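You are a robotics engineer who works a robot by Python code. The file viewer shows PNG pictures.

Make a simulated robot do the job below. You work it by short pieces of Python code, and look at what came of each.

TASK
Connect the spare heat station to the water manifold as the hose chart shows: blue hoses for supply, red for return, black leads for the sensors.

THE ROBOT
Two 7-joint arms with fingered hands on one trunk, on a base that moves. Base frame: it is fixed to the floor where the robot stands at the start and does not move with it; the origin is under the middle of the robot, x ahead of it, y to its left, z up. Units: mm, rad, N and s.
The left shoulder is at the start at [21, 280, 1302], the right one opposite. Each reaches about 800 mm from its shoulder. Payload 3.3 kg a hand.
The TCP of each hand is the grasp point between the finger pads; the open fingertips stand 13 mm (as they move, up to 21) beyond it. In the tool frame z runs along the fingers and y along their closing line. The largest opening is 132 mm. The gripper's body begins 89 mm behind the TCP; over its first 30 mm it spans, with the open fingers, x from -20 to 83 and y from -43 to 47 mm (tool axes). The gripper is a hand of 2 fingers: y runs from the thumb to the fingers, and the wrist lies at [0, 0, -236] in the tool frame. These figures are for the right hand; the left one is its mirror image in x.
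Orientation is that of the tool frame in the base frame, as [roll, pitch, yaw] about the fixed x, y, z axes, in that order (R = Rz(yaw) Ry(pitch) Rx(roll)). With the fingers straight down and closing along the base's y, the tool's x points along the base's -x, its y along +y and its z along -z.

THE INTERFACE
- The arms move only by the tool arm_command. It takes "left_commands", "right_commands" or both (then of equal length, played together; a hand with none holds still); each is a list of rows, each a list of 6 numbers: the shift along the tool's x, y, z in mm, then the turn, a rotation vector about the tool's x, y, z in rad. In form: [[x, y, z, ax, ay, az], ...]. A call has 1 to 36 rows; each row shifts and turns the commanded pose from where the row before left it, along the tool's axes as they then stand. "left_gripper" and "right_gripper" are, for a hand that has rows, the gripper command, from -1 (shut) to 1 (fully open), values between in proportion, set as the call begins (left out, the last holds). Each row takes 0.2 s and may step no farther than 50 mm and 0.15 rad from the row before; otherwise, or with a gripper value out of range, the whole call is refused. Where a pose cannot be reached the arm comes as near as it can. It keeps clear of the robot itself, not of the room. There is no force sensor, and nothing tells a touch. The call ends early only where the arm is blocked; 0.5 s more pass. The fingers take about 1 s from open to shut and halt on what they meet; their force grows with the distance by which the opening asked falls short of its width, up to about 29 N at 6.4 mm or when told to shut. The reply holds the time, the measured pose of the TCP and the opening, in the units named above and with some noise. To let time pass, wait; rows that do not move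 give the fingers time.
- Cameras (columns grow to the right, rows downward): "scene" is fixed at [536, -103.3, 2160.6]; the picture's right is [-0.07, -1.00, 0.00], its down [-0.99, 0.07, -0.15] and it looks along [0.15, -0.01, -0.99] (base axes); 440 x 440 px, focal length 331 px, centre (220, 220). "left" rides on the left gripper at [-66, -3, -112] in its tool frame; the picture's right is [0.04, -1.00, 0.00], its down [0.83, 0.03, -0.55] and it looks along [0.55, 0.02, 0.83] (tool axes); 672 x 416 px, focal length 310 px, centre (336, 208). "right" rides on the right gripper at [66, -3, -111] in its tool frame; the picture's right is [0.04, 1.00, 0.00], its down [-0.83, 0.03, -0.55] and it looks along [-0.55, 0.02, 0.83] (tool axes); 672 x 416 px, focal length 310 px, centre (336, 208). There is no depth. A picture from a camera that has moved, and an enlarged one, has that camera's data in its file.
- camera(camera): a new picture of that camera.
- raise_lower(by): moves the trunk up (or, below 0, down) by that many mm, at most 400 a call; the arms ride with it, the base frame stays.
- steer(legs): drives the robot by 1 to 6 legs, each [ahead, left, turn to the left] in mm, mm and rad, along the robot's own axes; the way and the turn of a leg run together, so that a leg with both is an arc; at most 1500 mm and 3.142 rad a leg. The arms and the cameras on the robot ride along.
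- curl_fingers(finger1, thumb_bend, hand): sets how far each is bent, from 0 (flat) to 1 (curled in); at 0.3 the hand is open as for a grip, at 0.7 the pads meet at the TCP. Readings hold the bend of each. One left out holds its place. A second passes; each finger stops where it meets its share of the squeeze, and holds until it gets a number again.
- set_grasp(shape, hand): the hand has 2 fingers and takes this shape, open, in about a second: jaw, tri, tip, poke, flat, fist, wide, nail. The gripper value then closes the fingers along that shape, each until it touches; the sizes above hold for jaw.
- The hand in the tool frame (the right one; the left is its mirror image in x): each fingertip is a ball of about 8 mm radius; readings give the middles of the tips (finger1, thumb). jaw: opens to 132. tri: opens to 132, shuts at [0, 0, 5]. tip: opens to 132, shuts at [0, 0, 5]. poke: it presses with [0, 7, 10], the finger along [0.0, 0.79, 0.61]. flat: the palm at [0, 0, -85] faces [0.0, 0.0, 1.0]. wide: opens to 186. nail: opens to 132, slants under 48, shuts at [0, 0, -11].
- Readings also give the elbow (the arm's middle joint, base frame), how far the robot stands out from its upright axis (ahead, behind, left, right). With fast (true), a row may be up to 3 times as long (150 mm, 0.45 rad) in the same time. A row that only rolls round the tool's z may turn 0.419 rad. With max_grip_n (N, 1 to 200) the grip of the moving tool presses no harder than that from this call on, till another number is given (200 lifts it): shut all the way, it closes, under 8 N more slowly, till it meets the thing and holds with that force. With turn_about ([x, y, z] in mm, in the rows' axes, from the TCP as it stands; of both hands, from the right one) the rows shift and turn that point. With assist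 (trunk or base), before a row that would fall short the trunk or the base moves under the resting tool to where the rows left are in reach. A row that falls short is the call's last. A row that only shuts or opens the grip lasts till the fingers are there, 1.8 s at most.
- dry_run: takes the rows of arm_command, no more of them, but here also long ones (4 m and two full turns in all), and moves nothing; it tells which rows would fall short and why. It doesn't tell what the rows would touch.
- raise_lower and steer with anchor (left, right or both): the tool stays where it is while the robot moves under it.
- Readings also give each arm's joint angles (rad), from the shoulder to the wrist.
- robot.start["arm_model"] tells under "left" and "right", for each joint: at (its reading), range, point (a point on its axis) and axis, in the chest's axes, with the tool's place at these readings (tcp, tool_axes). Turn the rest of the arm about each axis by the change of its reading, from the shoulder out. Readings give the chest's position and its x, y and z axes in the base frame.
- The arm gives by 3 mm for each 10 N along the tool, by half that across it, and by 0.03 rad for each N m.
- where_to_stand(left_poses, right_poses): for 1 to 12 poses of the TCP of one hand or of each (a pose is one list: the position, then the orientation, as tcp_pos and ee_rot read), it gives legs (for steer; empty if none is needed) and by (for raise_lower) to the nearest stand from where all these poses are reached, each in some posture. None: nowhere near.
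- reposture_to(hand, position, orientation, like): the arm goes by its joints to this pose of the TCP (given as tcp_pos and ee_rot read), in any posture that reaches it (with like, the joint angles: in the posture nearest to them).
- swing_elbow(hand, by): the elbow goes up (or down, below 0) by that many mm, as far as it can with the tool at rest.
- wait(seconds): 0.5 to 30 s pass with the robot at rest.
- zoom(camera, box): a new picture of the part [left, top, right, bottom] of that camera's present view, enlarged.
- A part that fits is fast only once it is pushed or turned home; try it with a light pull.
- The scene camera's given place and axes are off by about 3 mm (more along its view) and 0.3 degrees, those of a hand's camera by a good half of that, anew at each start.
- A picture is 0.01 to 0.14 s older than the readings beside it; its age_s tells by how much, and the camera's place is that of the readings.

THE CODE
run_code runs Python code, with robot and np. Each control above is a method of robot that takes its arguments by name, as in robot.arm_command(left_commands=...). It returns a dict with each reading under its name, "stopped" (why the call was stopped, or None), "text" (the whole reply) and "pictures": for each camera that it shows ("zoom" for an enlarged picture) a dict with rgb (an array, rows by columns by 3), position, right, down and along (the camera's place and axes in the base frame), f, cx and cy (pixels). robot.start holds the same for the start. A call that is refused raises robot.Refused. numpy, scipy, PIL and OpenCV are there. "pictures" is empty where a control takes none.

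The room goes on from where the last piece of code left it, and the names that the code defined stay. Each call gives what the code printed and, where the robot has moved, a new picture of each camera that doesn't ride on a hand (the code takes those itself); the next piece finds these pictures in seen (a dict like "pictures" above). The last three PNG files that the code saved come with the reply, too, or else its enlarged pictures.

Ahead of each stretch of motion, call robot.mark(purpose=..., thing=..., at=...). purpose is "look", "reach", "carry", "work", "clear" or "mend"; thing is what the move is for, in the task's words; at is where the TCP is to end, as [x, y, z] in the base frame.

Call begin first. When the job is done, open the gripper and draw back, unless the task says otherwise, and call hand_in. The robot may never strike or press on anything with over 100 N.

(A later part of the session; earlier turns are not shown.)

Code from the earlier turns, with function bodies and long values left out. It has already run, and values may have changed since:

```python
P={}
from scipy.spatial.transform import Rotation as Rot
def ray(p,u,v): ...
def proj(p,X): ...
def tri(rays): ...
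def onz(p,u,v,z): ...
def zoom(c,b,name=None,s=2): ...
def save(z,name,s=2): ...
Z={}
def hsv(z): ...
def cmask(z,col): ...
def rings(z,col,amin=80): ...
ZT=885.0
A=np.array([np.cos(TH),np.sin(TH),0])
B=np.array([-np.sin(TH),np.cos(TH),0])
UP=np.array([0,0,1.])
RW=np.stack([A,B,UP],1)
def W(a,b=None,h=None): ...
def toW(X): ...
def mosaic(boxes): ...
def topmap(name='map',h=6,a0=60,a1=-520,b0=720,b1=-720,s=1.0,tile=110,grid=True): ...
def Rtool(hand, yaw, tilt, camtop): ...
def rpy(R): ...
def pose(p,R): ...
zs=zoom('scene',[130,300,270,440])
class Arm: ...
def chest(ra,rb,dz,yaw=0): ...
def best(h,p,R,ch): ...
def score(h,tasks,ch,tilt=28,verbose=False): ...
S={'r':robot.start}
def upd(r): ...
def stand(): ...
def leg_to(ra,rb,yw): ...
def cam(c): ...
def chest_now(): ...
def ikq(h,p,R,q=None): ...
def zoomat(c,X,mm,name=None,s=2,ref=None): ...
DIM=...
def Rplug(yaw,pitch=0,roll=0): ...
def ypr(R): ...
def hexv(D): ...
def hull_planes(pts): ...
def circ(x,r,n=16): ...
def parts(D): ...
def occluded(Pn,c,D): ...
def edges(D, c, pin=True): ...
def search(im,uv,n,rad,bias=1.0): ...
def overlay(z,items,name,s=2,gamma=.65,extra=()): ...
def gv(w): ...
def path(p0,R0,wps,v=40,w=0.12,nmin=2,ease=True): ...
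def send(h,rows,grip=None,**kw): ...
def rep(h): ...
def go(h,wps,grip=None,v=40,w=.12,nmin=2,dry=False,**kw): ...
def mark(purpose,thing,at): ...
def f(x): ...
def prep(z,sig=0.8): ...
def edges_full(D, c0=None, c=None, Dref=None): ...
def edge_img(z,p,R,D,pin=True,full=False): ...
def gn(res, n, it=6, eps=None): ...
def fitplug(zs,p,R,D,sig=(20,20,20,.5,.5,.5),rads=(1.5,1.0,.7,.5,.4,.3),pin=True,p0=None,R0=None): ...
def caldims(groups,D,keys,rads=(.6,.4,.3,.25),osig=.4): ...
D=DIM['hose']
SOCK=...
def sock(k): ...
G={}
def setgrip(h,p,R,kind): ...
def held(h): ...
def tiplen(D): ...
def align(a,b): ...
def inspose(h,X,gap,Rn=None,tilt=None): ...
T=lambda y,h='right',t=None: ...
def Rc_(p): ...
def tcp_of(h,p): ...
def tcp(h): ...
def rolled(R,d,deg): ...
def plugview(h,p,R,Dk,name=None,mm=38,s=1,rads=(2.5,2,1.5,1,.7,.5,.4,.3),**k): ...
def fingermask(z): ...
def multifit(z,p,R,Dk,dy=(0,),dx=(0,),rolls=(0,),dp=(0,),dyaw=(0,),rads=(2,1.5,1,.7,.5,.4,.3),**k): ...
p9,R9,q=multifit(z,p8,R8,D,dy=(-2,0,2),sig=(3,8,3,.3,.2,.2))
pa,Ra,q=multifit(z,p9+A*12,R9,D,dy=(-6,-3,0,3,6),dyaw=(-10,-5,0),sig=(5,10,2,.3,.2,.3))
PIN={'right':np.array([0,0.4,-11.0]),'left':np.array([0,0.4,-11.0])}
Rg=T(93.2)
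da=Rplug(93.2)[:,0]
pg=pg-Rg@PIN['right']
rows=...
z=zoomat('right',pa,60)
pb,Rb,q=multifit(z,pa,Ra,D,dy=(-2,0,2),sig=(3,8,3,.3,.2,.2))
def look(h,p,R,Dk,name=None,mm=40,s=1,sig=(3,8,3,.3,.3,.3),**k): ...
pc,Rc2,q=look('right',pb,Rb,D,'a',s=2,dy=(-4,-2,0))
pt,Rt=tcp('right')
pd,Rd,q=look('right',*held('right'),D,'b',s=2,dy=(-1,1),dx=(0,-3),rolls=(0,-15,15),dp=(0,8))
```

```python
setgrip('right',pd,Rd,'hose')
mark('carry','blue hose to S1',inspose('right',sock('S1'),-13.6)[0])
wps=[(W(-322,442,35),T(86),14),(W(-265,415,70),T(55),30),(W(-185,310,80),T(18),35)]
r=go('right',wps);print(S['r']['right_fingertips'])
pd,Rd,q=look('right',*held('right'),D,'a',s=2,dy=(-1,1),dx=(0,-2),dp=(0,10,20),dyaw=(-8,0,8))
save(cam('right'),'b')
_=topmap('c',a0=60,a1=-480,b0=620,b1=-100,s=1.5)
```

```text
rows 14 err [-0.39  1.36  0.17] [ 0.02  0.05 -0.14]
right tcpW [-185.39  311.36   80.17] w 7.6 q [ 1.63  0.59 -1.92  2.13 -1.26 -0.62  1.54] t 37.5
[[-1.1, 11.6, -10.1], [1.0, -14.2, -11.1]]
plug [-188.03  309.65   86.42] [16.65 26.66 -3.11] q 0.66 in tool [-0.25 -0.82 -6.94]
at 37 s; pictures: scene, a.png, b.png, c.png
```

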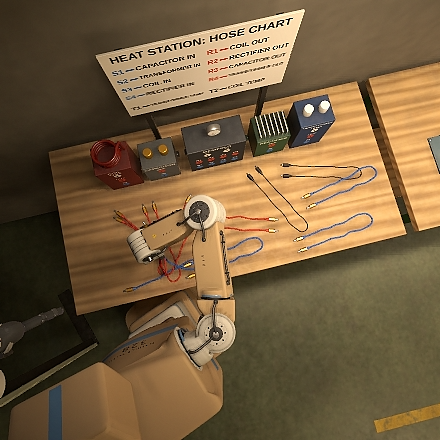

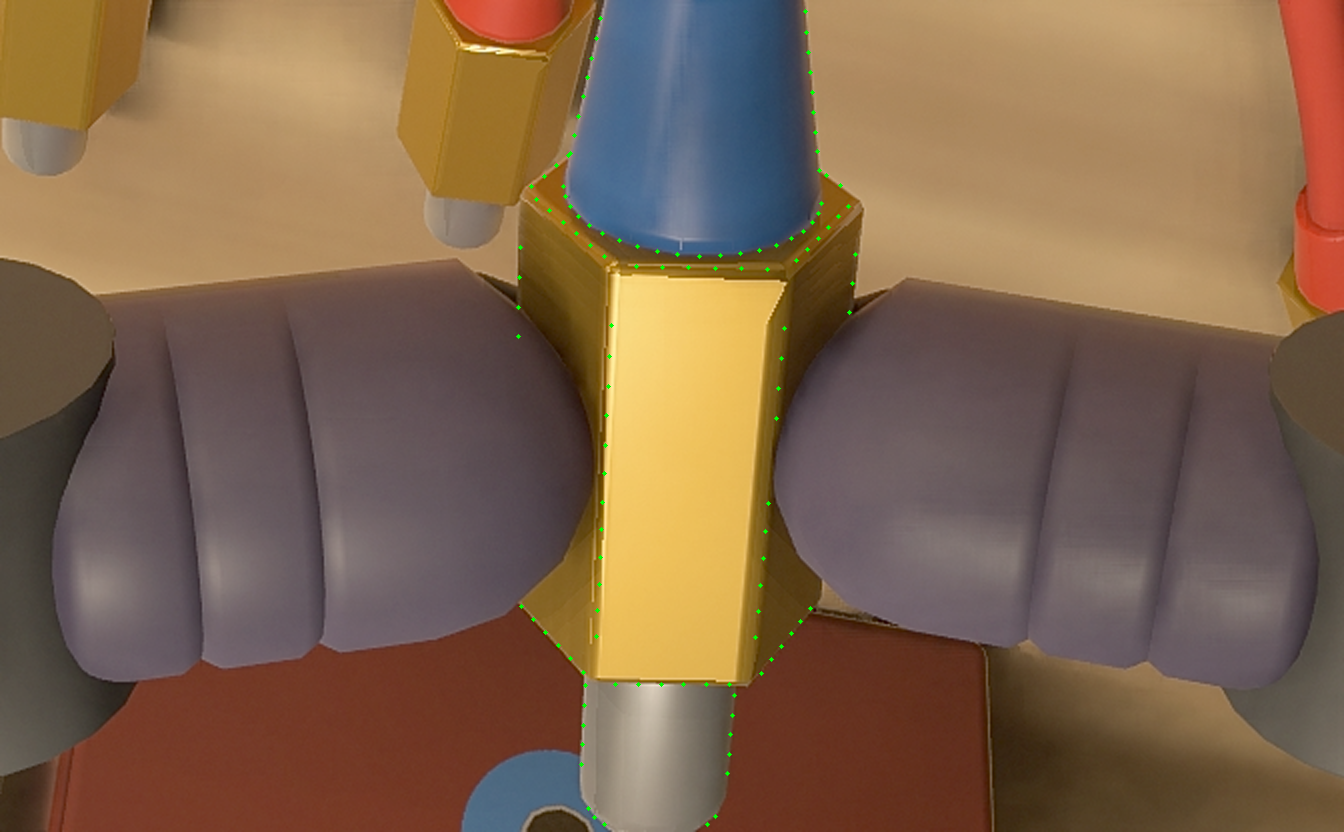

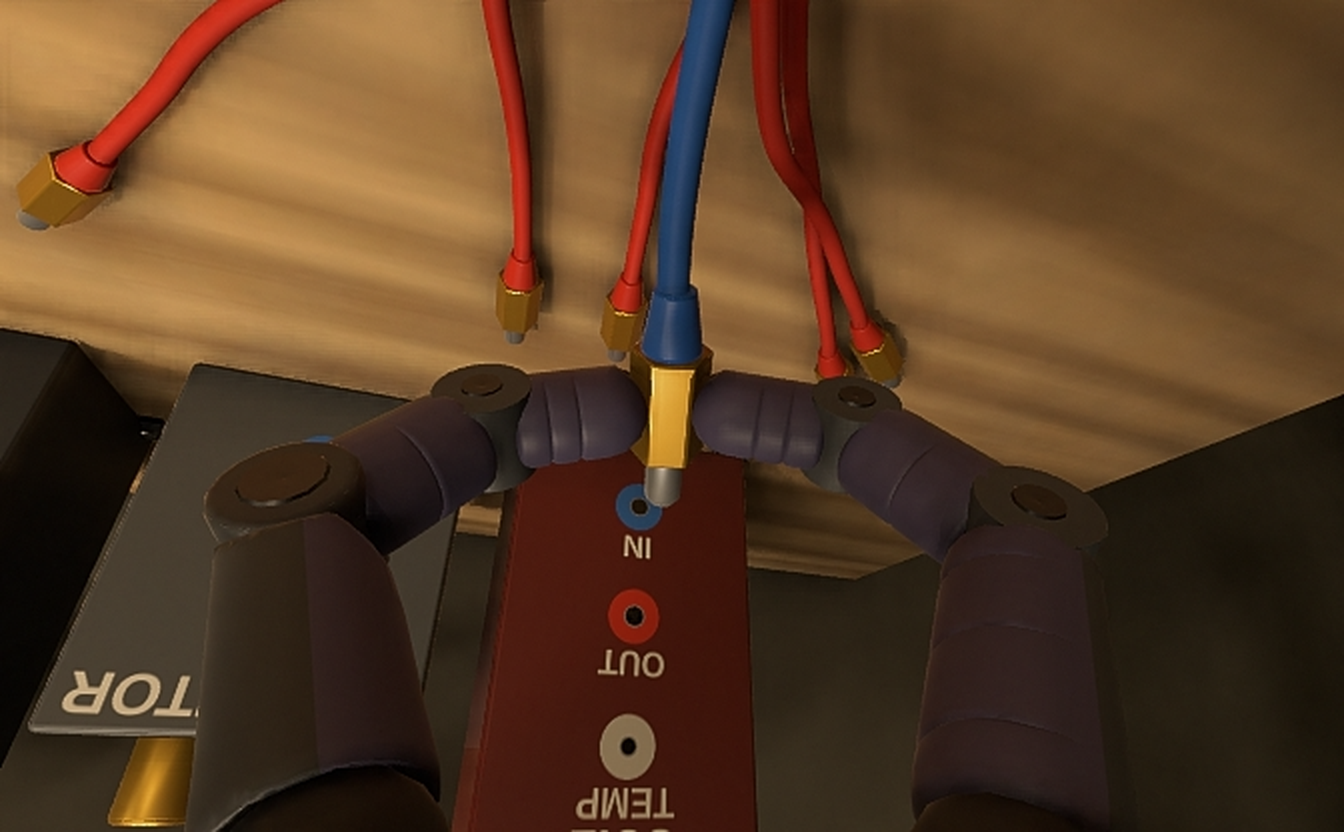

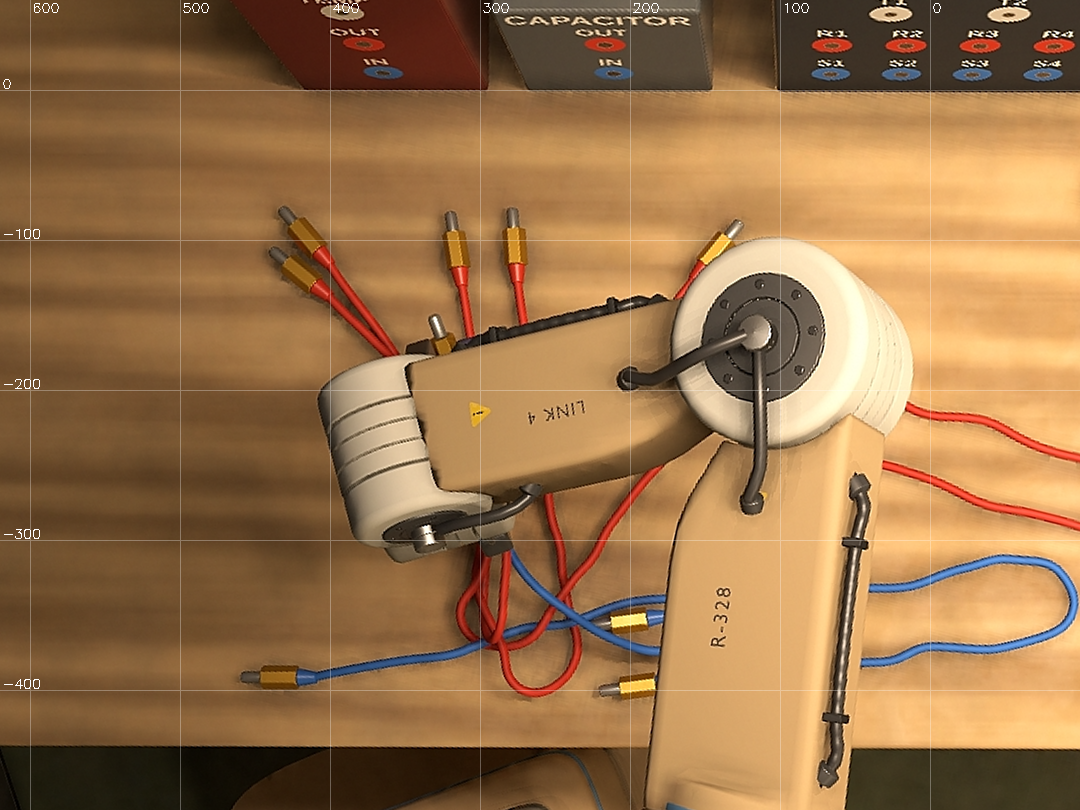

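```python
def ona(p,u,v,a=0):
    o,d=ray(p,u,v);return toW(o+d*(a-toW(o)[0])/(d@A))
for nm,k,u,v in[('man TL','s2',112,466),('man TR','s2',811,305),('man BL','s2',168,671),('cap TL','s1',530,359),('coil TR','s1',390,330),('rec TL','s3',66,514),('rec TR','s3',460,423),('tr TL','s3',587,333),('coilIN','s1',338,525),('coilT','s1',233,431),('trIN','s3',650.7,497.3),('trOUT','s3',695.3,431),('trT','s3',744.5,358.7),('T2','s2',578.6,424.9),('T1','s2',351.1,478),('S1','s2',262.7,616.7),('capIN','s1',791.3,418.6),('recIN','s3',210.6,600.5)]:
    print(nm,ona(Z[k],u/2,v/2))
def toolray(z,u,v,p,R):
    o,d=ray(z,u/2,v/2);return R.T@(o-p),R.T@d
p0,R0=tcp_of('right',P['right']);p2_,R2_=tcp_of('right',P['h2']);pl,Rl=tcp('left')
zb=zoomat('scene',np.array([541.1,242.1,929.2]),150);zl=zoomat('scene',np.array(S['r']['left_tcp_pos']),200)
print('bracket',tri([toolray(zs,757,505,p0,R0),toolray(zb,385,440,p2_,R2_)]))
for nm,z,u,v,p,R in[('brk',zs,757,505,p0,R0),('cuff',zs,790,548,p0,R0),('ring',zs,790,590,p0,R0),('brk2',zb,385,440,p2_,R2_),('brk2b',zb,412,430,p2_,R2_),('brk2c',zb,452,425,p2_,R2_),('cuff2',zb,425,385,p2_,R2_),('wrist2',zb,477,330,p2_,R2_),('axle',zb,467,385,p2_,R2_),('Lb',zl,138,695,pl,Rl),('Lb2',zl,20,765,pl,Rl),('Lc',zl,137,600,pl,Rl),('Lc2',zl,55,705,pl,Rl),('Lpalm',zl,200,575,pl,Rl)]:
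    o,d=toolray(z,u,v,p,R);print(nm,[ (o+d*(zz-o[2])/d[2]).round() for zz in(-110,-140,-170,-200,-236)])
save(zoom('scene',[0,280,74,354]),'a');save(zoomat('scene',tcp('right')[0]+[0,0,130],250),'b')
```

```text
man TL [  0.   100.68 205.69]
man TR [   0.   -104.07  202.51]
man BL [  0.   101.39   6.98]
cap TL [ -0.   267.21 153.94]
coil TR [ -0.   295.68 204.01]
rec TL [  -0.   -149.93  151.28]
rec TR [  -0.   -272.7   149.31]
tr TL [  -0.   -299.84  198.92]
coilIN [ -0.   356.54  43.06]
coilT [  0.   356.82 152.52]
trIN [  -0.   -362.83   36.22]
trOUT [   0.   -362.57   91.53]
trT [  -0.   -362.52  146.65]
T2 [ -0.   -36.69 149.3 ]
T1 [ -0.    33.16 149.96]
S1 [ 0.   66.93 40.15]
capIN [ -0.   207.42  41.64]
recIN [  -0.   -212.2    37.76]
bracket (array([ -39.79,   -0.19, -110.74]), [2.6, 2.6])
brk [array([ -39.,   -3., -110.]), array([ -49.,   -1., -140.]), array([ -58.,    1., -170.]), array([ -68.,    3., -200.]), array([ -79.,    6., -236.])]
cuff [array([ -24.,  -14., -110.]), array([ -34.,  -11., -140.]), array([ -44.,   -9., -170.]), array([ -54.,   -6., -200.]), array([ -66.,   -3., -236.])]
ring [array([  -9.,  -12., -110.]), array([ -20.,  -10., -140.]), array([ -31.,   -8., -170.]), array([ -41.,   -5., -200.]), array([ -54.,   -2., -236.])]
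brk2 [array([ -40.,    2., -110.]), array([ -46.,    5., -140.]), array([ -53.,    7., -170.]), array([ -59.,    9., -200.]), array([ -67.,   12., -236.])]
brk2b [array([ -32.,    2., -110.]), array([ -39.,    4., -140.]), array([ -45.,    6., -170.]), array([ -52.,    8., -200.]), array([ -60.,   11., -236.])]
brk2c [array([ -21.,    3., -110.]), array([ -28.,    5., -140.]), array([ -35.,    8., -170.]), array([ -42.,   10., -200.]), array([ -50.,   12., -236.])]
cuff2 [array([ -25.,  -10., -110.]), array([ -32.,   -7., -140.]), array([ -39.,   -5., -170.]), array([ -46.,   -2., -200.]), array([ -54.,    1., -236.])]
wrist2 [array([  -7.,  -21., -110.]), array([ -15.,  -18., -140.]), array([ -22.,  -15., -170.]), array([ -29.,  -12., -200.]), array([ -38.,   -9., -236.])]
axle [array([ -14.,   -6., -110.]), array([ -21.,   -4., -140.]), array([ -28.,   -2., -170.]), array([ -36.,    1., -200.]), array([ -44.,    4., -236.])]
Lb [array([  40.,   -8., -110.]), array([  45.,  -26., -140.]), array([  49.,  -45., -170.]), array([  53.,  -64., -200.]), array([  58.,  -86., -236.])]
Lb2 [array([  39.,   18., -110.]), array([  43.,   -2., -140.]), array([  47.,  -22., -170.]), array([  52.,  -42., -200.]), array([  57.,  -66., -236.])]
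Lc [array([  25.,  -16., -110.]), array([  29.,  -34., -140.]), array([  34.,  -53., -170.]), array([  39.,  -71., -200.]), array([  45.,  -93., -236.])]
Lc2 [array([  33.,    7., -110.]), array([  37.,  -13., -140.]), array([  42.,  -32., -170.]), array([  46.,  -51., -200.]), array([  52.,  -75., -236.])]
Lpalm [array([  27.,  -29., -110.]), array([  32.,  -46., -140.]), array([  37.,  -64., -170.]), array([  42.,  -82., -200.]), array([  47., -104., -236.])]
at 37 s; pictures: a.png, b.png
```

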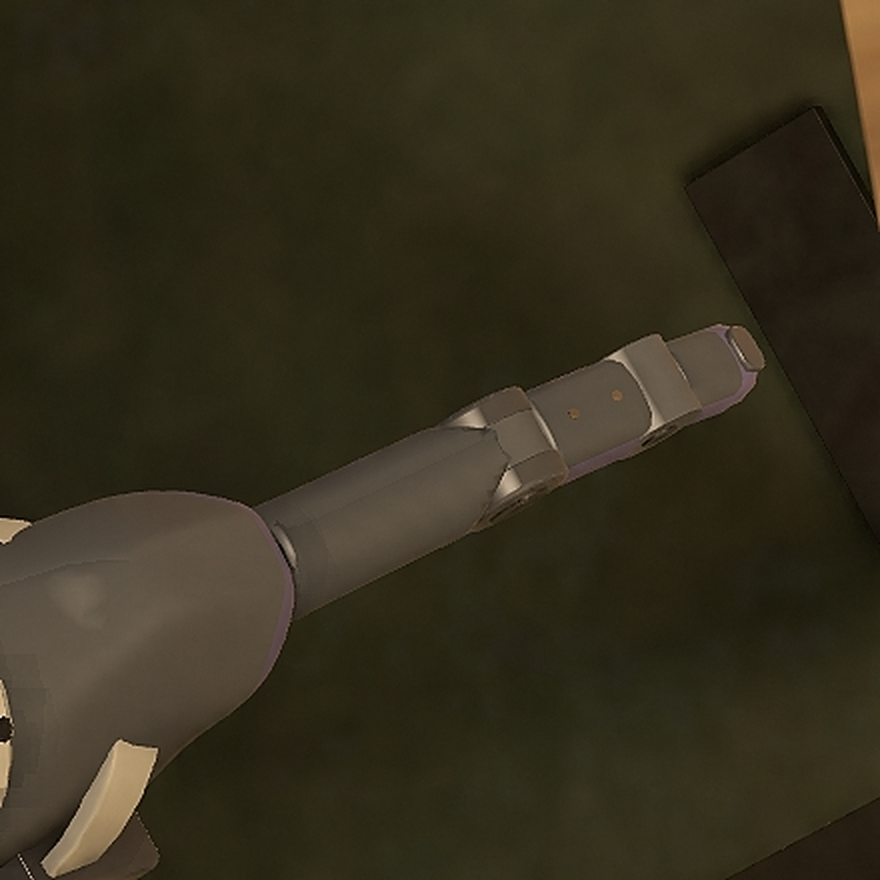

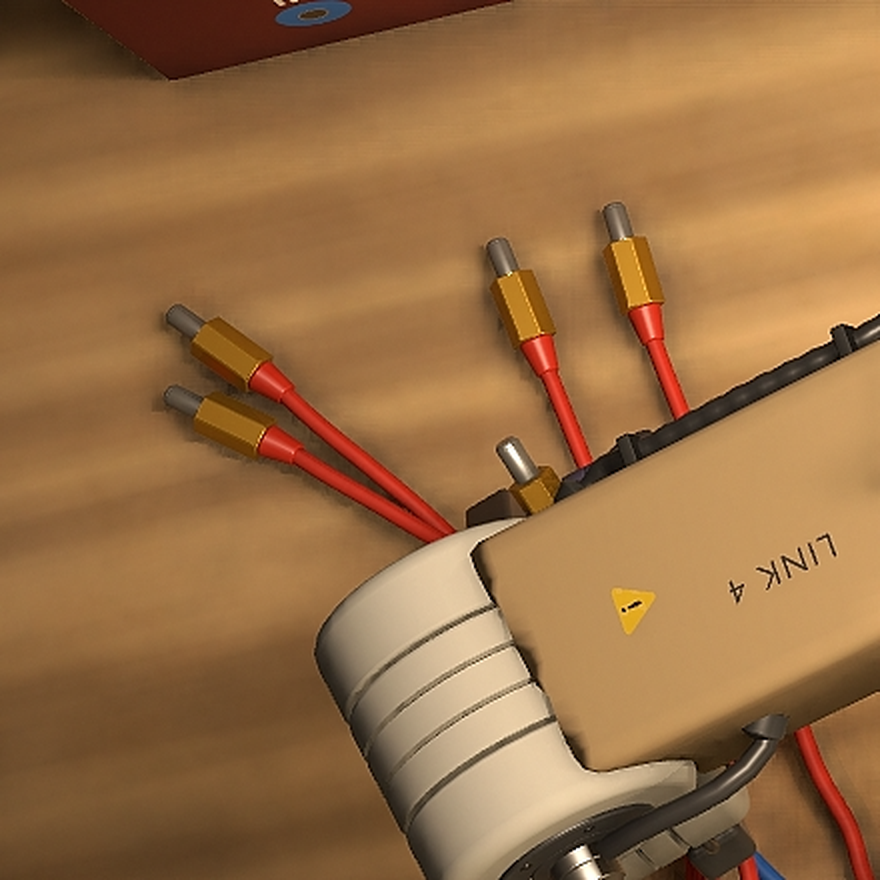

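```python
SOCK.update({'T1':(34.5,150),'T2':(-34.5,150),'coilIN':(358.5,40),'coilOUT':(358.5,95),'coilT':(358.5,150),'capIN':(209.5,40),'capOUT':(209.5,95),'recIN':(-210,40),'recOUT':(-210,95),'trIN':(-360.5,40),'trOUT':(-360.5,95),'trT':(-360.5,150)})
RING={'Ro':13.0}
def ringcol(k): return 'white' if (k[0]=='T' or k.endswith('lT') or k=='trT') else 'blue' if (k[0]=='S' or k.endswith('IN')) else 'red'
def ringpts(k,r,n=72):
    a=np.arange(n)*2*np.pi/n;U=np.outer(np.cos(a),B)+np.outer(np.sin(a),UP);return sock(k),U
def fitface(z,keys,off=np.zeros(3),rads=(5,3,2,1,.6,.4,.3),freeR=False,sig=(4,4,4),name=None,s=1,rsig=.004,excl=None):
    im=prep(z);H,Wd=z['rgb'].shape[:2];off=np.array(off,float);off0=off.copy();rv=np.zeros(3);Ro=RING['Ro'];c0=sock(keys[0])
    hs=hsv(z)
    for rad in rads:
        C=[];Us=[];tgs=[];ns=[];ws=[];Rr=Rot.from_rotvec(rv).as_matrix()
        for k in keys:
            c,U=ringpts(k,Ro);X=c0+off+(c-c0+Ro*U)@Rr.T;uv=proj(z,X);n=proj(z,X+.2*U)-uv
            tg=np.roll(uv,-1,0)-np.roll(uv,1,0);nn=np.stack([-tg[:,1],tg[:,0]],1);nn/=np.linalg.norm(nn,axis=1)[:,None];nn*=np.sign((nn*n).sum(1))[:,None]
            ppm=z['f']/((c-z['position'])@z['along']);t,g=search(im,uv,nn,max(2,round(rad*ppm)));e=uv+t[:,None]*nn
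            ok=(e[:,0]>5)&(e[:,0]<Wd-5)&(e[:,1]>5)&(e[:,1]<H-5)
            def px(q): return hs[q[:,1].astype(int).clip(0,H-1),q[:,0].astype(int).clip(0,Wd-1)]
            i_=px(e-nn*3);o_=px(e+nn*3);col=ringcol(k)
            if col=='blue': ok&=(i_[:,0]>95)&(i_[:,0]<118)&(i_[:,1]>60)
            elif col=='red': ok&=((i_[:,0]<9)|(i_[:,0]>172))&(i_[:,1]>150)&(i_[:,2]>o_[:,2]*1.25)
            else: ok&=(i_[:,1]<135)&(i_[:,2]>o_[:,2]*1.3)
            if excl is not None: ok&=~excl[e[:,1].astype(int).clip(0,H-1),e[:,0].astype(int).clip(0,Wd-1)]
            C.append(np.repeat((c-c0)[None],ok.sum(),0));Us.append(U[ok]);tgs.append(e[ok]);ns.append(nn[ok]);ws.append(np.clip(g[ok]/.2,0,1))
        C,Us,tgs,ns,ws=map(np.concatenate,(C,Us,tgs,ns,ws));sg=max(.35,rad*ppm/5)
        def res(x):
            X=c0+off+x[:3]+(C+(Ro+x[6])*Us)@Rot.from_rotvec(rv+x[3:6]).as_matrix().T
            return ((proj(z,X)-tgs)*ns).sum(1)/sg,ws,np.r_[(off+x[:3]-off0)/sig,(rv+x[3:6])/rsig,x[6]/(2 if freeR else 1e-3)]
        x,Hs=gn(res,7,4);e=res(x)[0];off+=x[:3];rv+=x[3:6];Ro+=x[6]
    if name: overlay(z,[],name,s=s,extra=[c0+off+(C+Ro*Us)@Rot.from_rotvec(rv).as_matrix().T,c0+off])
    print('face',keys[0],'off',off@RW,'rot',np.degrees(rv@RW),'Ro',round(Ro,2),'n',len(e),'inl',round(float((abs(e)<1.5).mean()),2))
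    return off
fitface(Z['r1'],['S3','S2','S4','R2','R3','R4'],freeR=True,sig=(10,10,10))
fitface(Z['r2'],['S1','S2','R1','R2'],freeR=True,sig=(10,10,10))
fitface(Z['coil1'],['coilIN','coilOUT','coilT'],freeR=True,name='a',s=2,sig=(10,10,10))
z=zoomat('right',sock('coilOUT'),90);fitface(z,['coilOUT','coilT'],freeR=True,name='b',s=2,sig=(10,10,10))
```

```text
face S3 off [ 3.31  1.61 -1.91] rot [ 0.11 -0.16 -0.17] Ro 12.66 n 432 inl 1.0
face S1 off [ 4.34  1.56 -2.15] rot [ 0.11 -0.06 -0.13] Ro 12.66 n 288 inl 1.0
face coilIN off [ 5.09  2.45 -3.74] rot [ 0.08  0.1  -0.  ] Ro 12.61 n 216 inl 1.0
face coilOUT off [ 5.12  2.45 -3.8 ] rot [ 0.01  0.01 -0.02] Ro 12.58 n 80 inl 1.0
at 37 s; pictures: a.png, b.png
```

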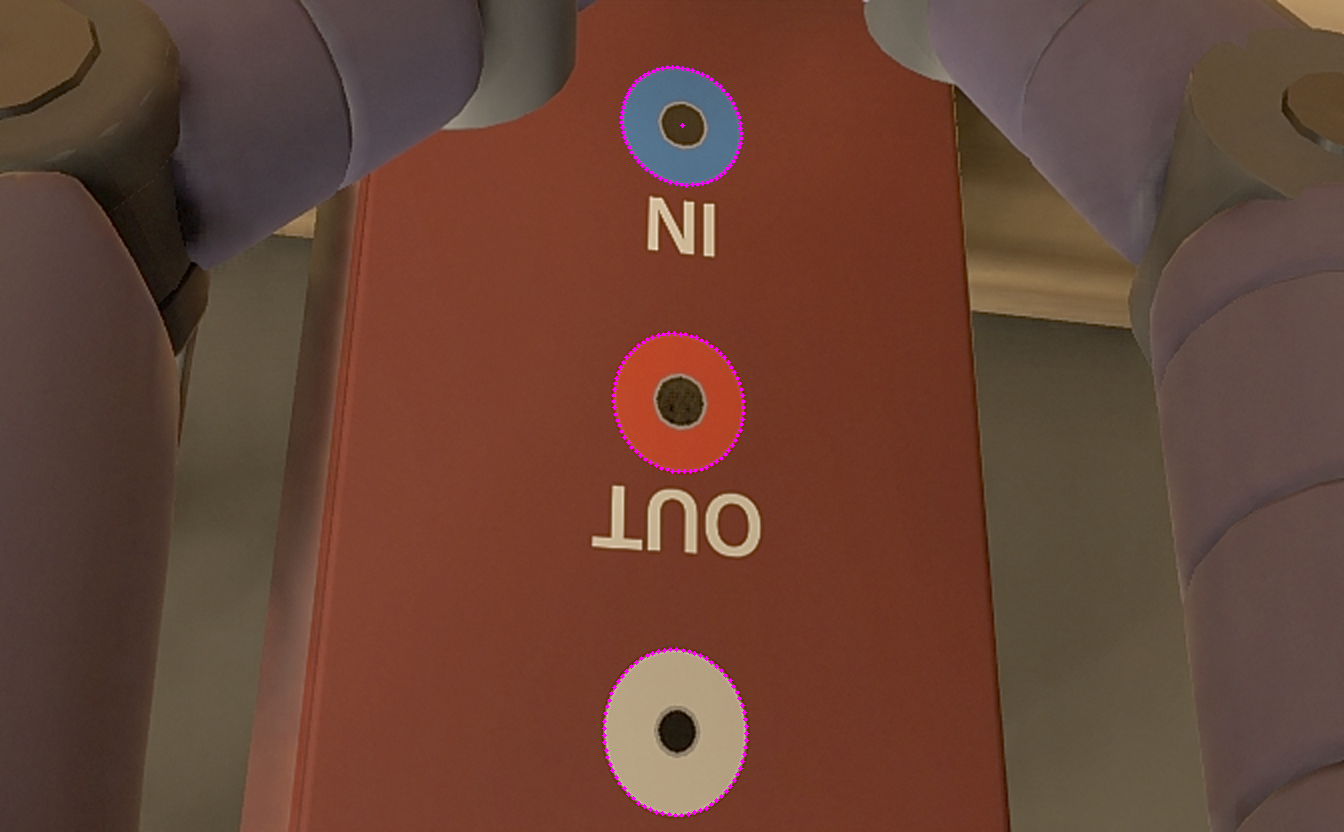

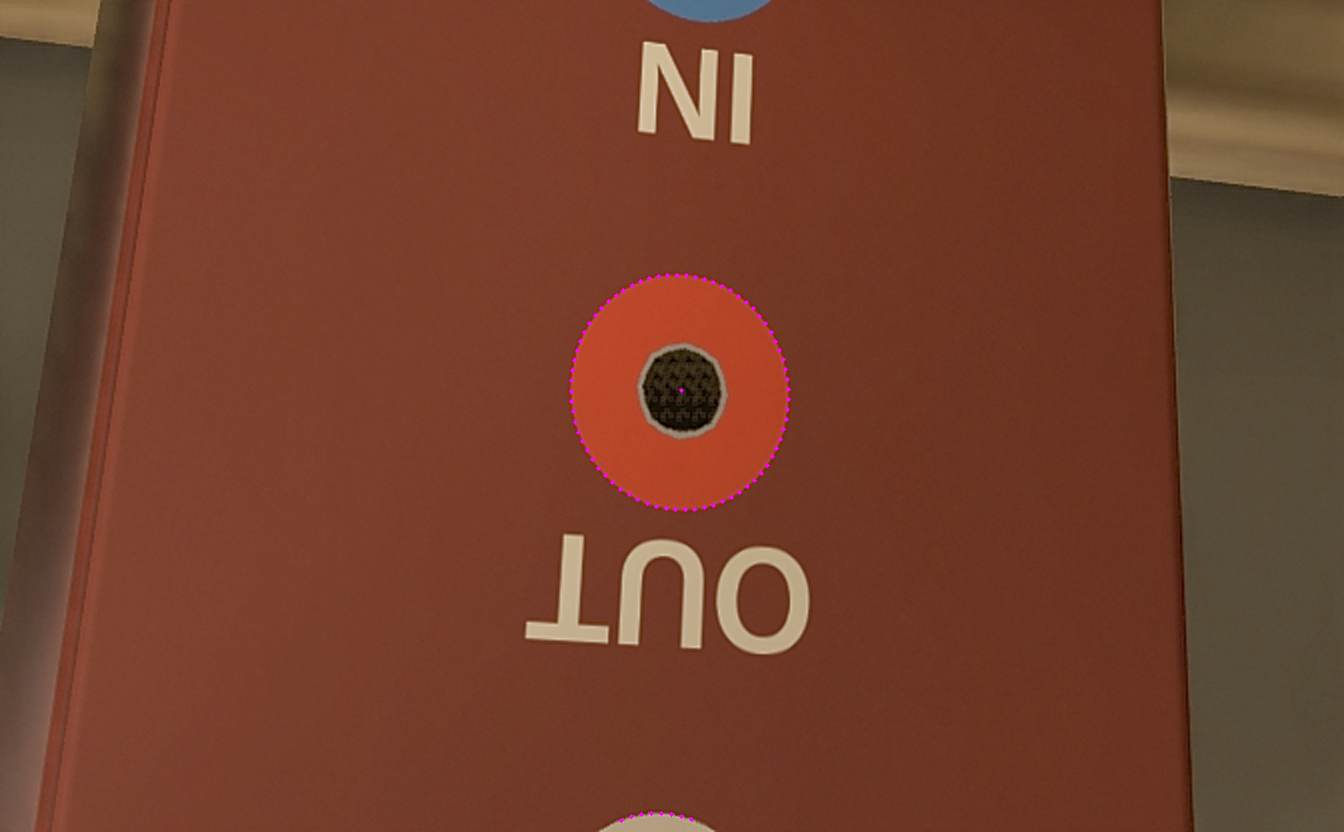

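```python
RING['Ro']=12.6
FOFF=np.array([4.5,1.8,-2.7])@RW.T
setgrip('right',pd,Rd,'hose')
def T(y,h='right',t=0): return Rtool(h,y,t,False)
def tippose(h,X,tilt,roll=0):
    g=G[h];Dk=DIM[g['kind']];R=T(0,h,tilt)
    R=Rot.from_rotvec(A*np.radians(roll)).as_matrix()@R
    ax=R@g['R'][:,0];R=Rot.from_rotvec(-UP*np.arctan2(ax@B,ax@A)).as_matrix()@R
    return X-R@(g['p']+g['R'][:,0]*tiplen(Dk)),R
pe,Re=tippose('right',sock('S1')+FOFF-A*14,7)
wps=[(W(-125,170,72),T(-2,t=16)),(W(-72,88,48),T(-3,t=9),30),(pe,Re,18)]
pt,Rt=tcp('right');rows=path(pt,Rt,wps,v=35);print(robot.dry_run(right_commands=rows)['text'])
r=go('right',wps,v=35)
pd,Rd,q=look('right',*held('right'),D,'a',s=2,mm=50,dy=(-1,1),dp=(0,-8),dyaw=(-6,0,6))
save(cam('right'),'b')
z=zoomat('right',sock('S1')+FOFF+UP*25,100);off=fitface(z,['S1','R1','S2','R2'],FOFF,name='c',s=2)
```

```text
every row is in reach
right fingertips at the last pose, as now bent (base frame): [[895.0, -44.0, 922.0], [899.0, -69.0, 923.0]]
rows 12 err [ 3.56 -0.6   0.03] [ 0.22 -0.21  0.4 ]
right tcpW [-30.97  71.11  27.83] w 8.2 q [ 1.55  0.78 -2.06  0.88 -1.04  0.24  0.54] t 40.4
plug [-32.1   70.2   34.83] [-3.05  3.78 -1.51] q 0.6 in tool [ 0.27 -0.85 -7.08]
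face S1 off [ 4.75  0.37 -3.13] rot [ 0.01  0.04 -0.07] Ro 12.6 n 165 inl 0.98
at 41 s; pictures: scene, a.png, b.png, c.png
```

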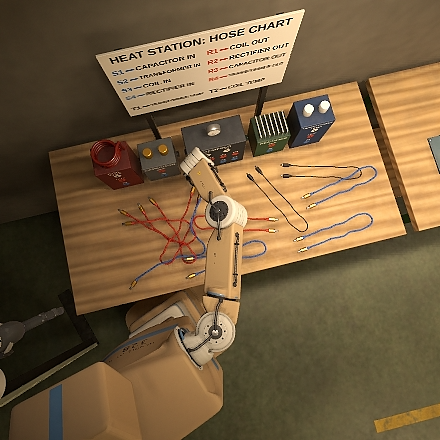

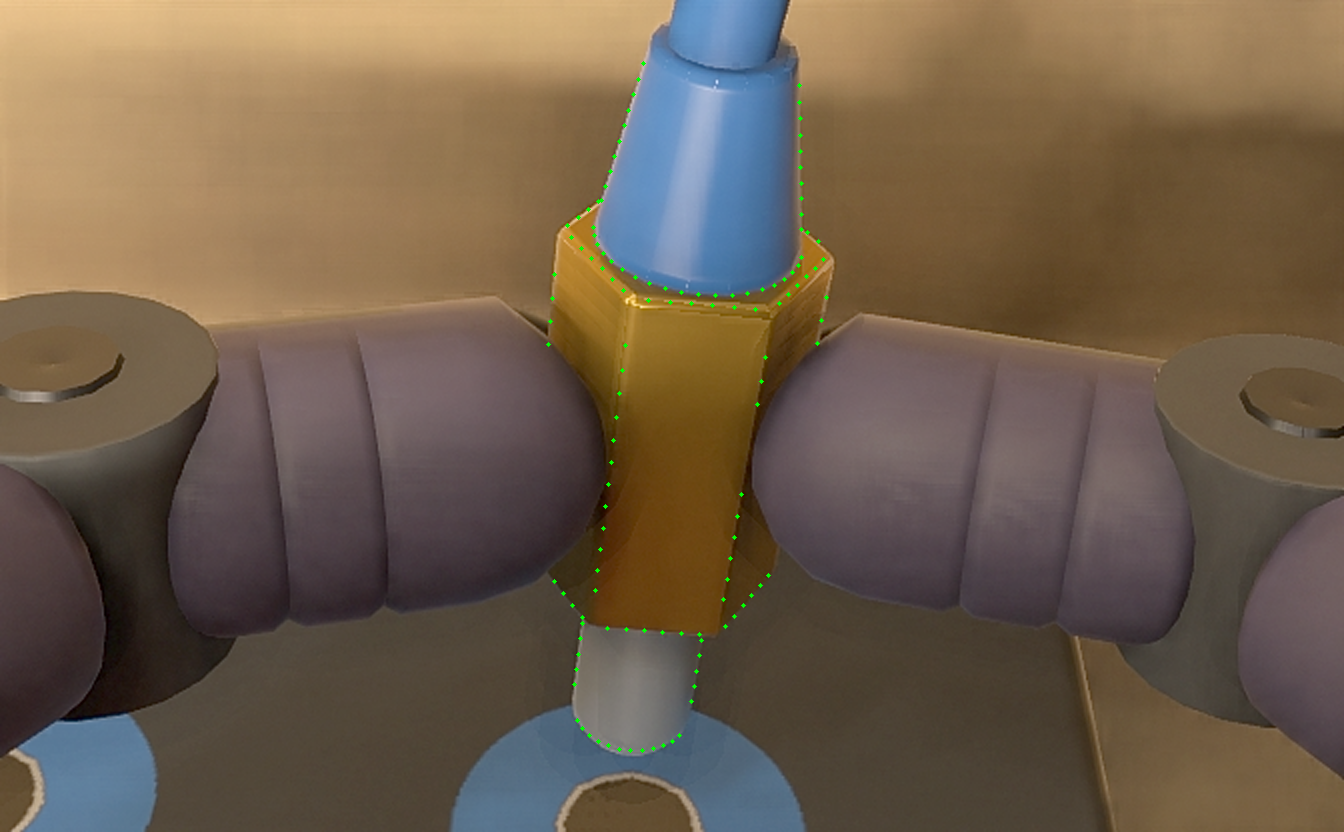

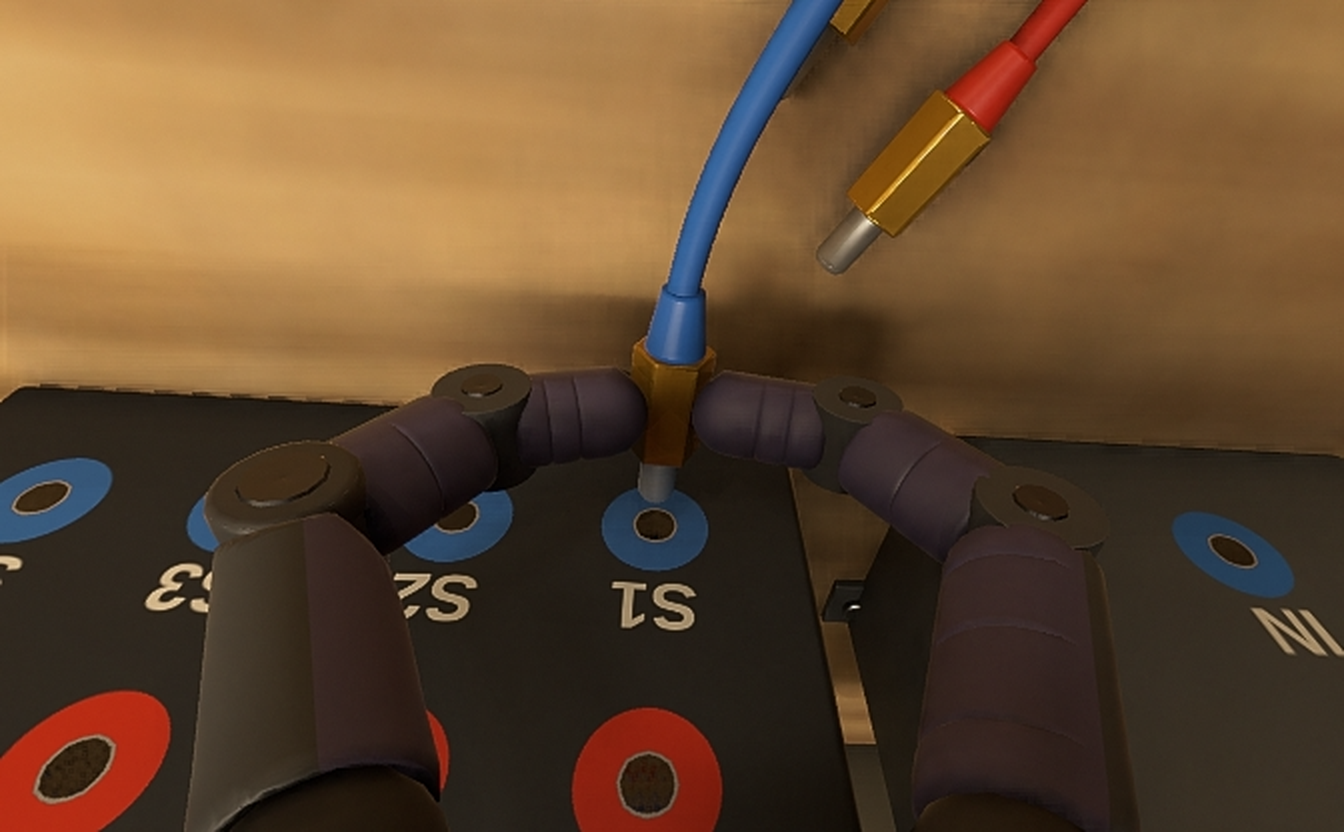

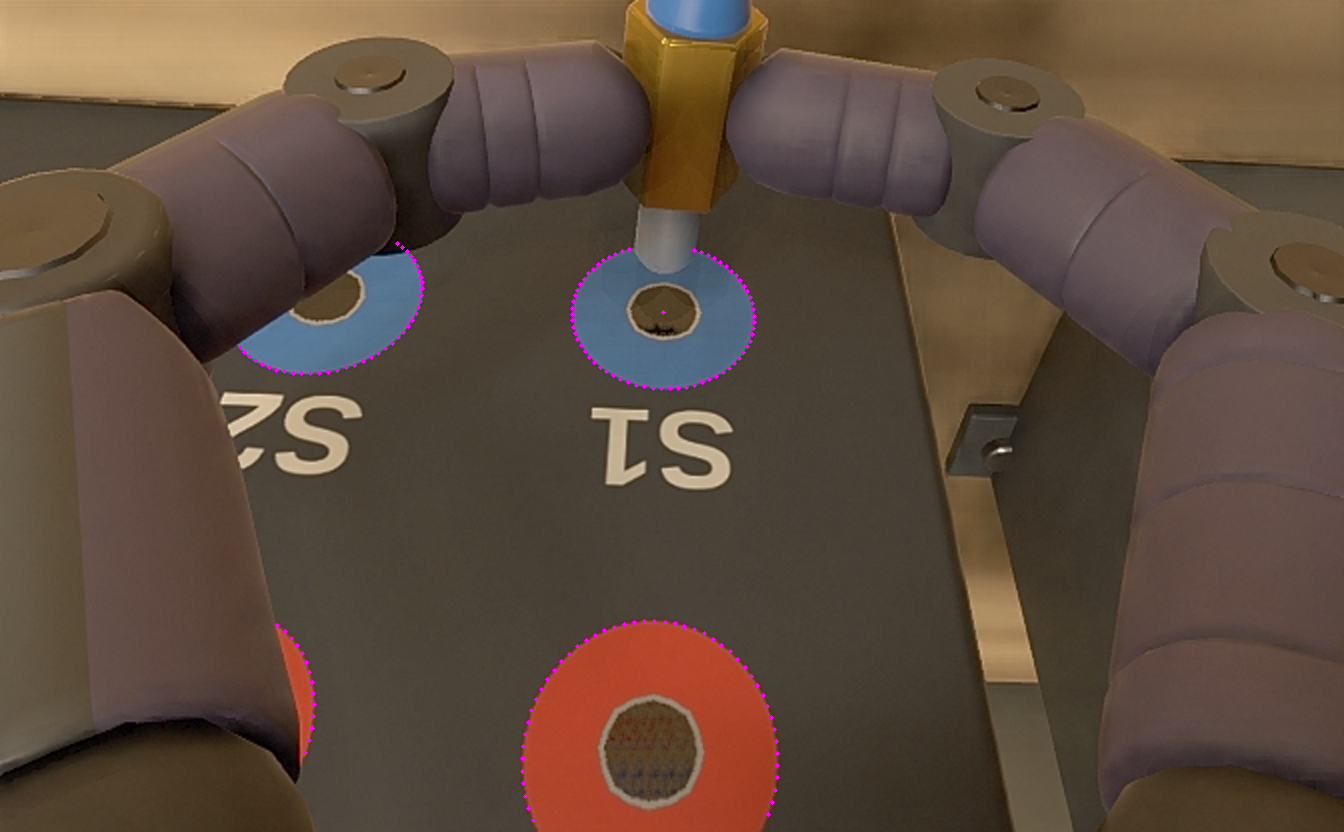

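```python
setgrip('right',pd,Rd,'hose');X=sock('S1')+off
def midpose(h,X,tilt,roll=0):
    p,R=tippose(h,X,tilt,roll);return X-R@G[h]['p'],R
def inpath(h,X,t0,t1,over=3,roll=0):
    Dk=DIM[G[h]['kind']];L=Dk['L']/2
    w1=tippose(h,X-A*2.5,t0,roll);w2=tippose(h,X+A*4.5,t0+1,roll)
    w3=midpose(h,X+A*(over-L)-UP*.5,t1,roll)
    return [(*w1,5),(*w2,4),(*w3,4)]
wp=inpath('right',X,8,15)
mark('work','blue hose into S1',wp[2][0])
go('right',wp[:2],max_grip_n=20,grip=0)
def seat(h,k,name='a',off0=None,mm=48,s=2,**kw):
    z=zoomat(h,sock(k)+FOFF+UP*25,100);o=fitface(z,nb(k),FOFF if off0 is None else off0,rads=(3,2,1,.6,.4,.3))
    p,R,q=look(h,*held(h),DIM[G[h]['kind']],name,s=s,mm=mm,**kw);Dk=DIM[G[h]['kind']]
    X=sock(k)+o;print('tip-hole',(p+R[:,0]*tiplen(Dk)-X)@RW,'hexfront-hole',(p+R[:,0]*Dk['L']/2-X)@RW)
    return p,R,X
def nb(k):
    b,h=SOCK[k];return [k]+[j for j in SOCK if j!=k and abs(SOCK[j][0]-b)<50 and abs(SOCK[j][1]-h)<60]
pd,Rd,X2=seat('right','S1',dp=(0,-6),dx=(0,-2),pin=False)
```

```text
rows 6 err [-1.95  0.15 -0.19] [-0.07  0.44 -0.16]
right tcpW [-16.87  70.45  27.23] w 7.6 q [ 1.54  0.73 -2.09  0.78 -1.    0.29  0.46] t 42.5
face S1 off [ 4.88  0.09 -2.8 ] rot [ 0.07  0.13 -0.08] Ro 12.6 n 116 inl 0.99
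plug [-18.41  69.25  34.44] [-0.38  7.77  1.12] q 0.6 in tool [ 0.53 -1.08 -7.37]
tip-hole [ 2.08 -0.01  0.7 ] hexfront-hole [-11.4    0.08  -1.14]
at 43 s; pictures: scene, a.png
```

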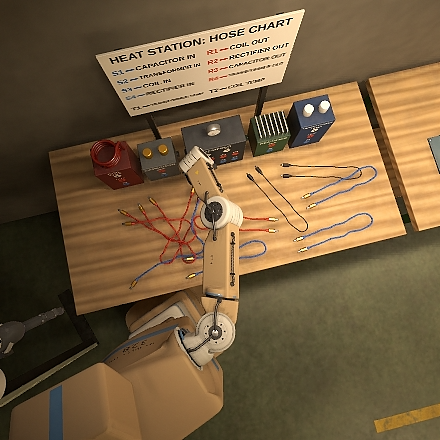

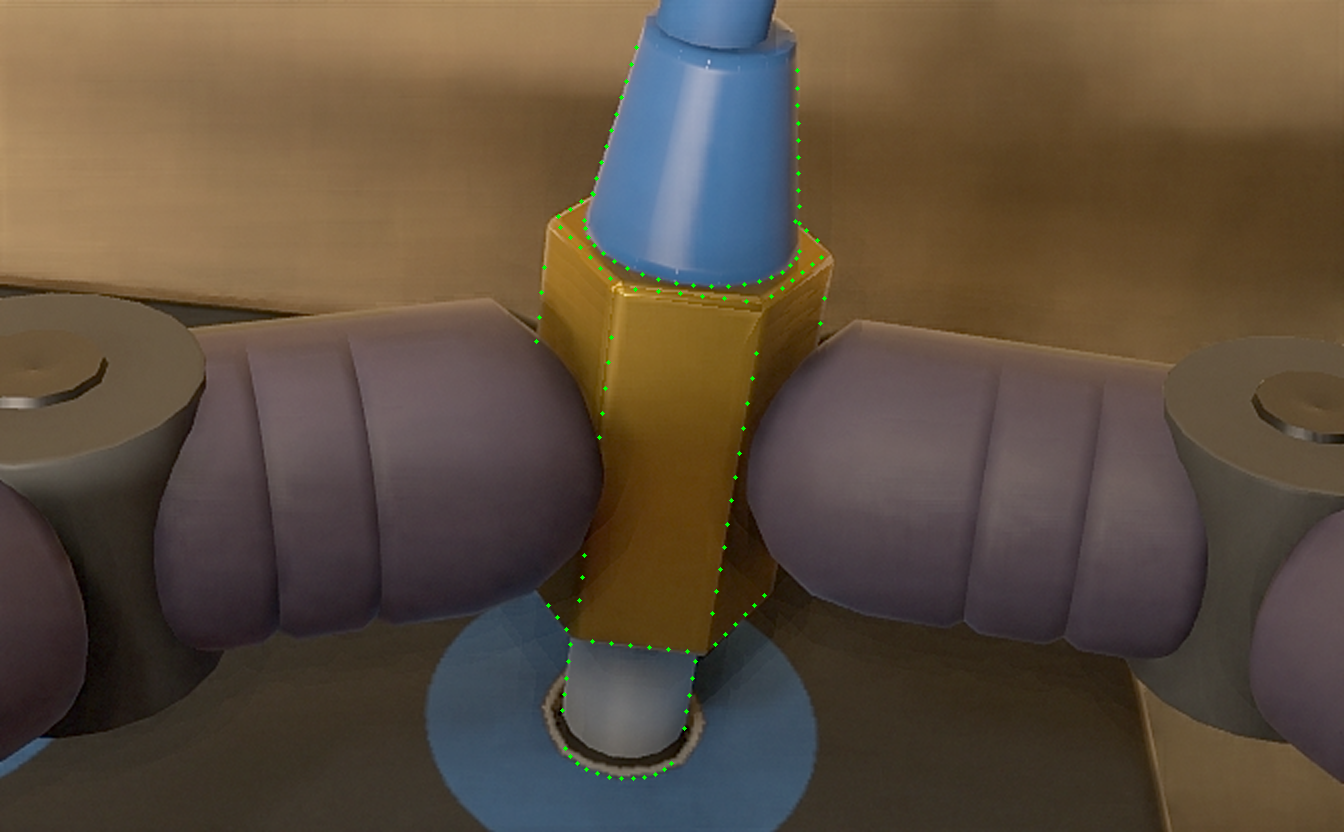

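```python
setgrip('right',pd,Rd,'hose')
w3=midpose('right',X2+A*(2-12)-UP*.8,15)
go('right',[(*w3,4)]);print(S['r']['right_fingertips'])
pd,Rd,X2=seat('right','S1',dp=(0,-6,-12),dx=(0,-2),pin=False)
```

```text
rows 6 err [-3.81 -0.29 -1.14] [0.02 0.1  0.13]
right tcpW [-6.6  70.09 28.28] w 7.0 q [ 1.53  0.83 -2.03  0.96 -0.91  0.13  0.5 ] t 44.6
[[0.2, 11.5, -11.0], [0.3, -13.4, -11.3]]
face S1 off [ 4.97  0.23 -3.16] rot [ 0.12  0.16 -0.07] Ro 12.6 n 117 inl 0.99
plug [-14.74  68.62  35.24] [1.63 5.76 2.35] q 0.59 in tool [ 6.17 -0.75 -8.84]
tip-hole [5.75 0.11 0.97] hexfront-hole [-7.77 -0.28 -0.4 ]
at 45 s; pictures: scene, a.png
```

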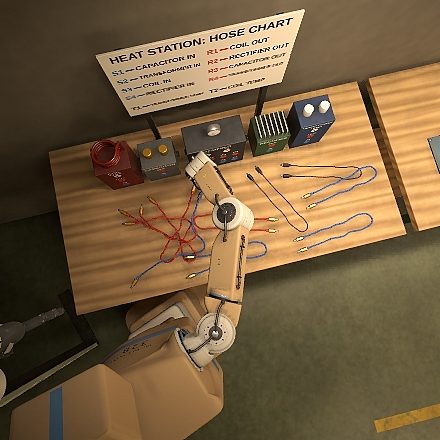

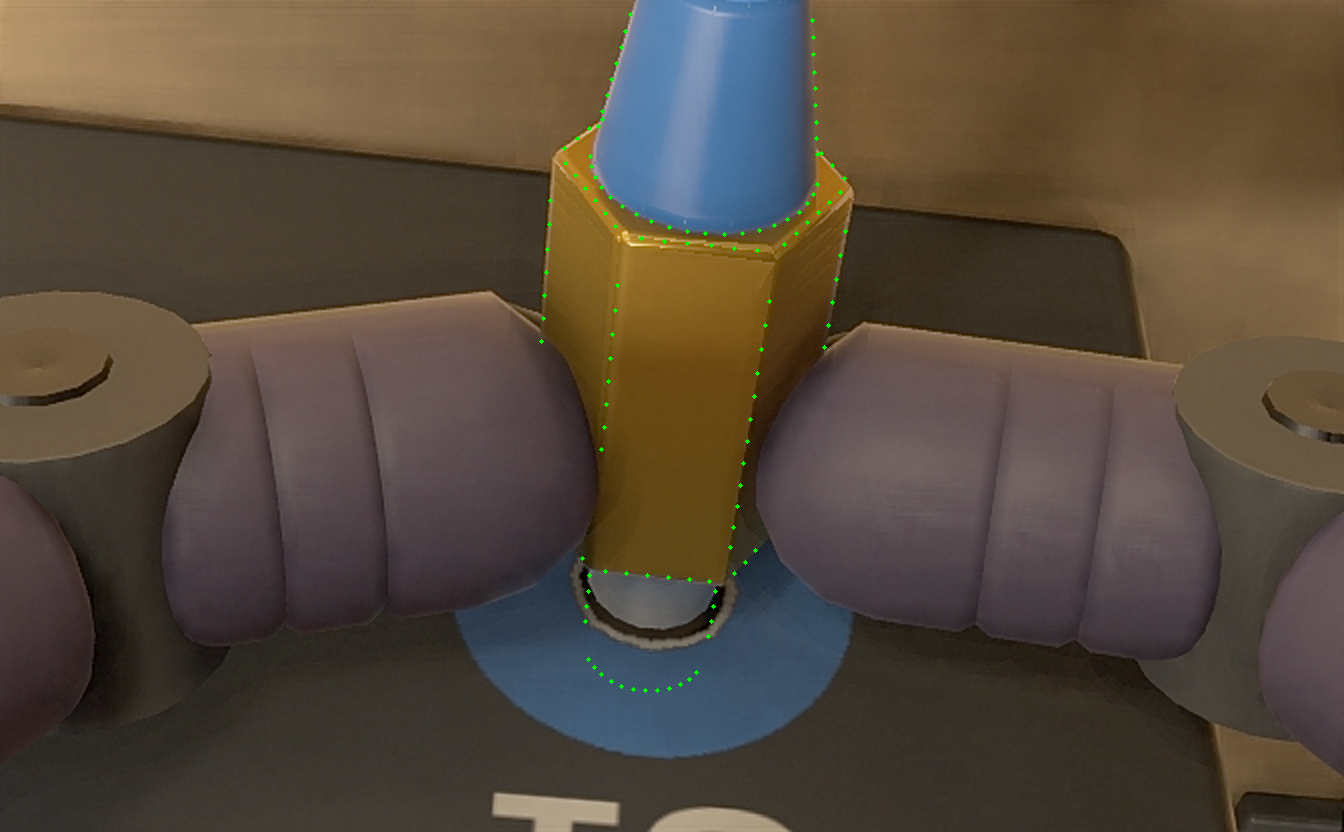

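```python
mark('mend','blue hose into S1',tcp('right')[0]-A*12)
pt,Rt=tcp('right')
send('right',path(pt,Rt,[(pt-A*3.5-UP*1,Rt)],nmin=1,ease=False))
send('right',[[0]*6],grip=22);rep('right')
pe_,Re_,q=look('right',pd,Rd,D,'a',s=1,mm=48,pin=False,dy=(-1,1),dp=(0,4))
print('hexfront',(pe_+Re_[:,0]*12-X2)@RW)
```

```text
right tcpW [-4.84 71.62 28.61] w 22.9 q [ 1.54  0.85 -2.03  0.99 -0.9   0.11  0.51] t 46.3
plug [-15.31  70.69  35.73] [ 4.5   4.16 10.02] q 0.22 in tool [ 8.23 -0.14 -9.76]
hexfront [-8.35  2.4  -0.24]
at 47 s; pictures: scene, a.png
```

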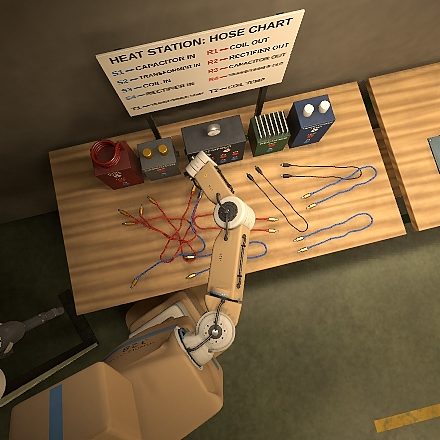

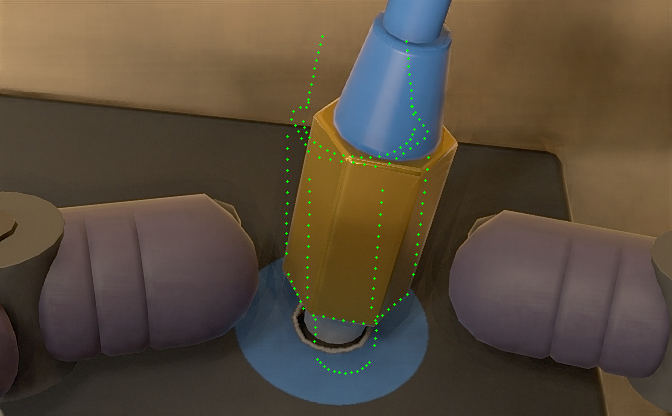

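```python
Rq=Rplug(-8,6,2);pq=X2+A*3-Rq[:,0]*22.8
pe_,Re_,q=look('right',pq,Rq,D,'a',s=2,mm=48,pin=False,dy=(-1.5,0,1.5),dp=(-4,0,4),dyaw=(-4,0,4))
print('hexfront',(pe_+Re_[:,0]*12-X2)@RW,'tip',(pe_+Re_[:,0]*25.6-X2)@RW)
```

```text
plug [-16.13  71.89  36.56] [-3.86  4.01  3.44] q 0.68 in tool [  8.7    1.12 -10.75]
hexfront [-9.15  1.85  0.56] tip [4.38 0.94 1.51]
at 47 s; pictures: a.png
```

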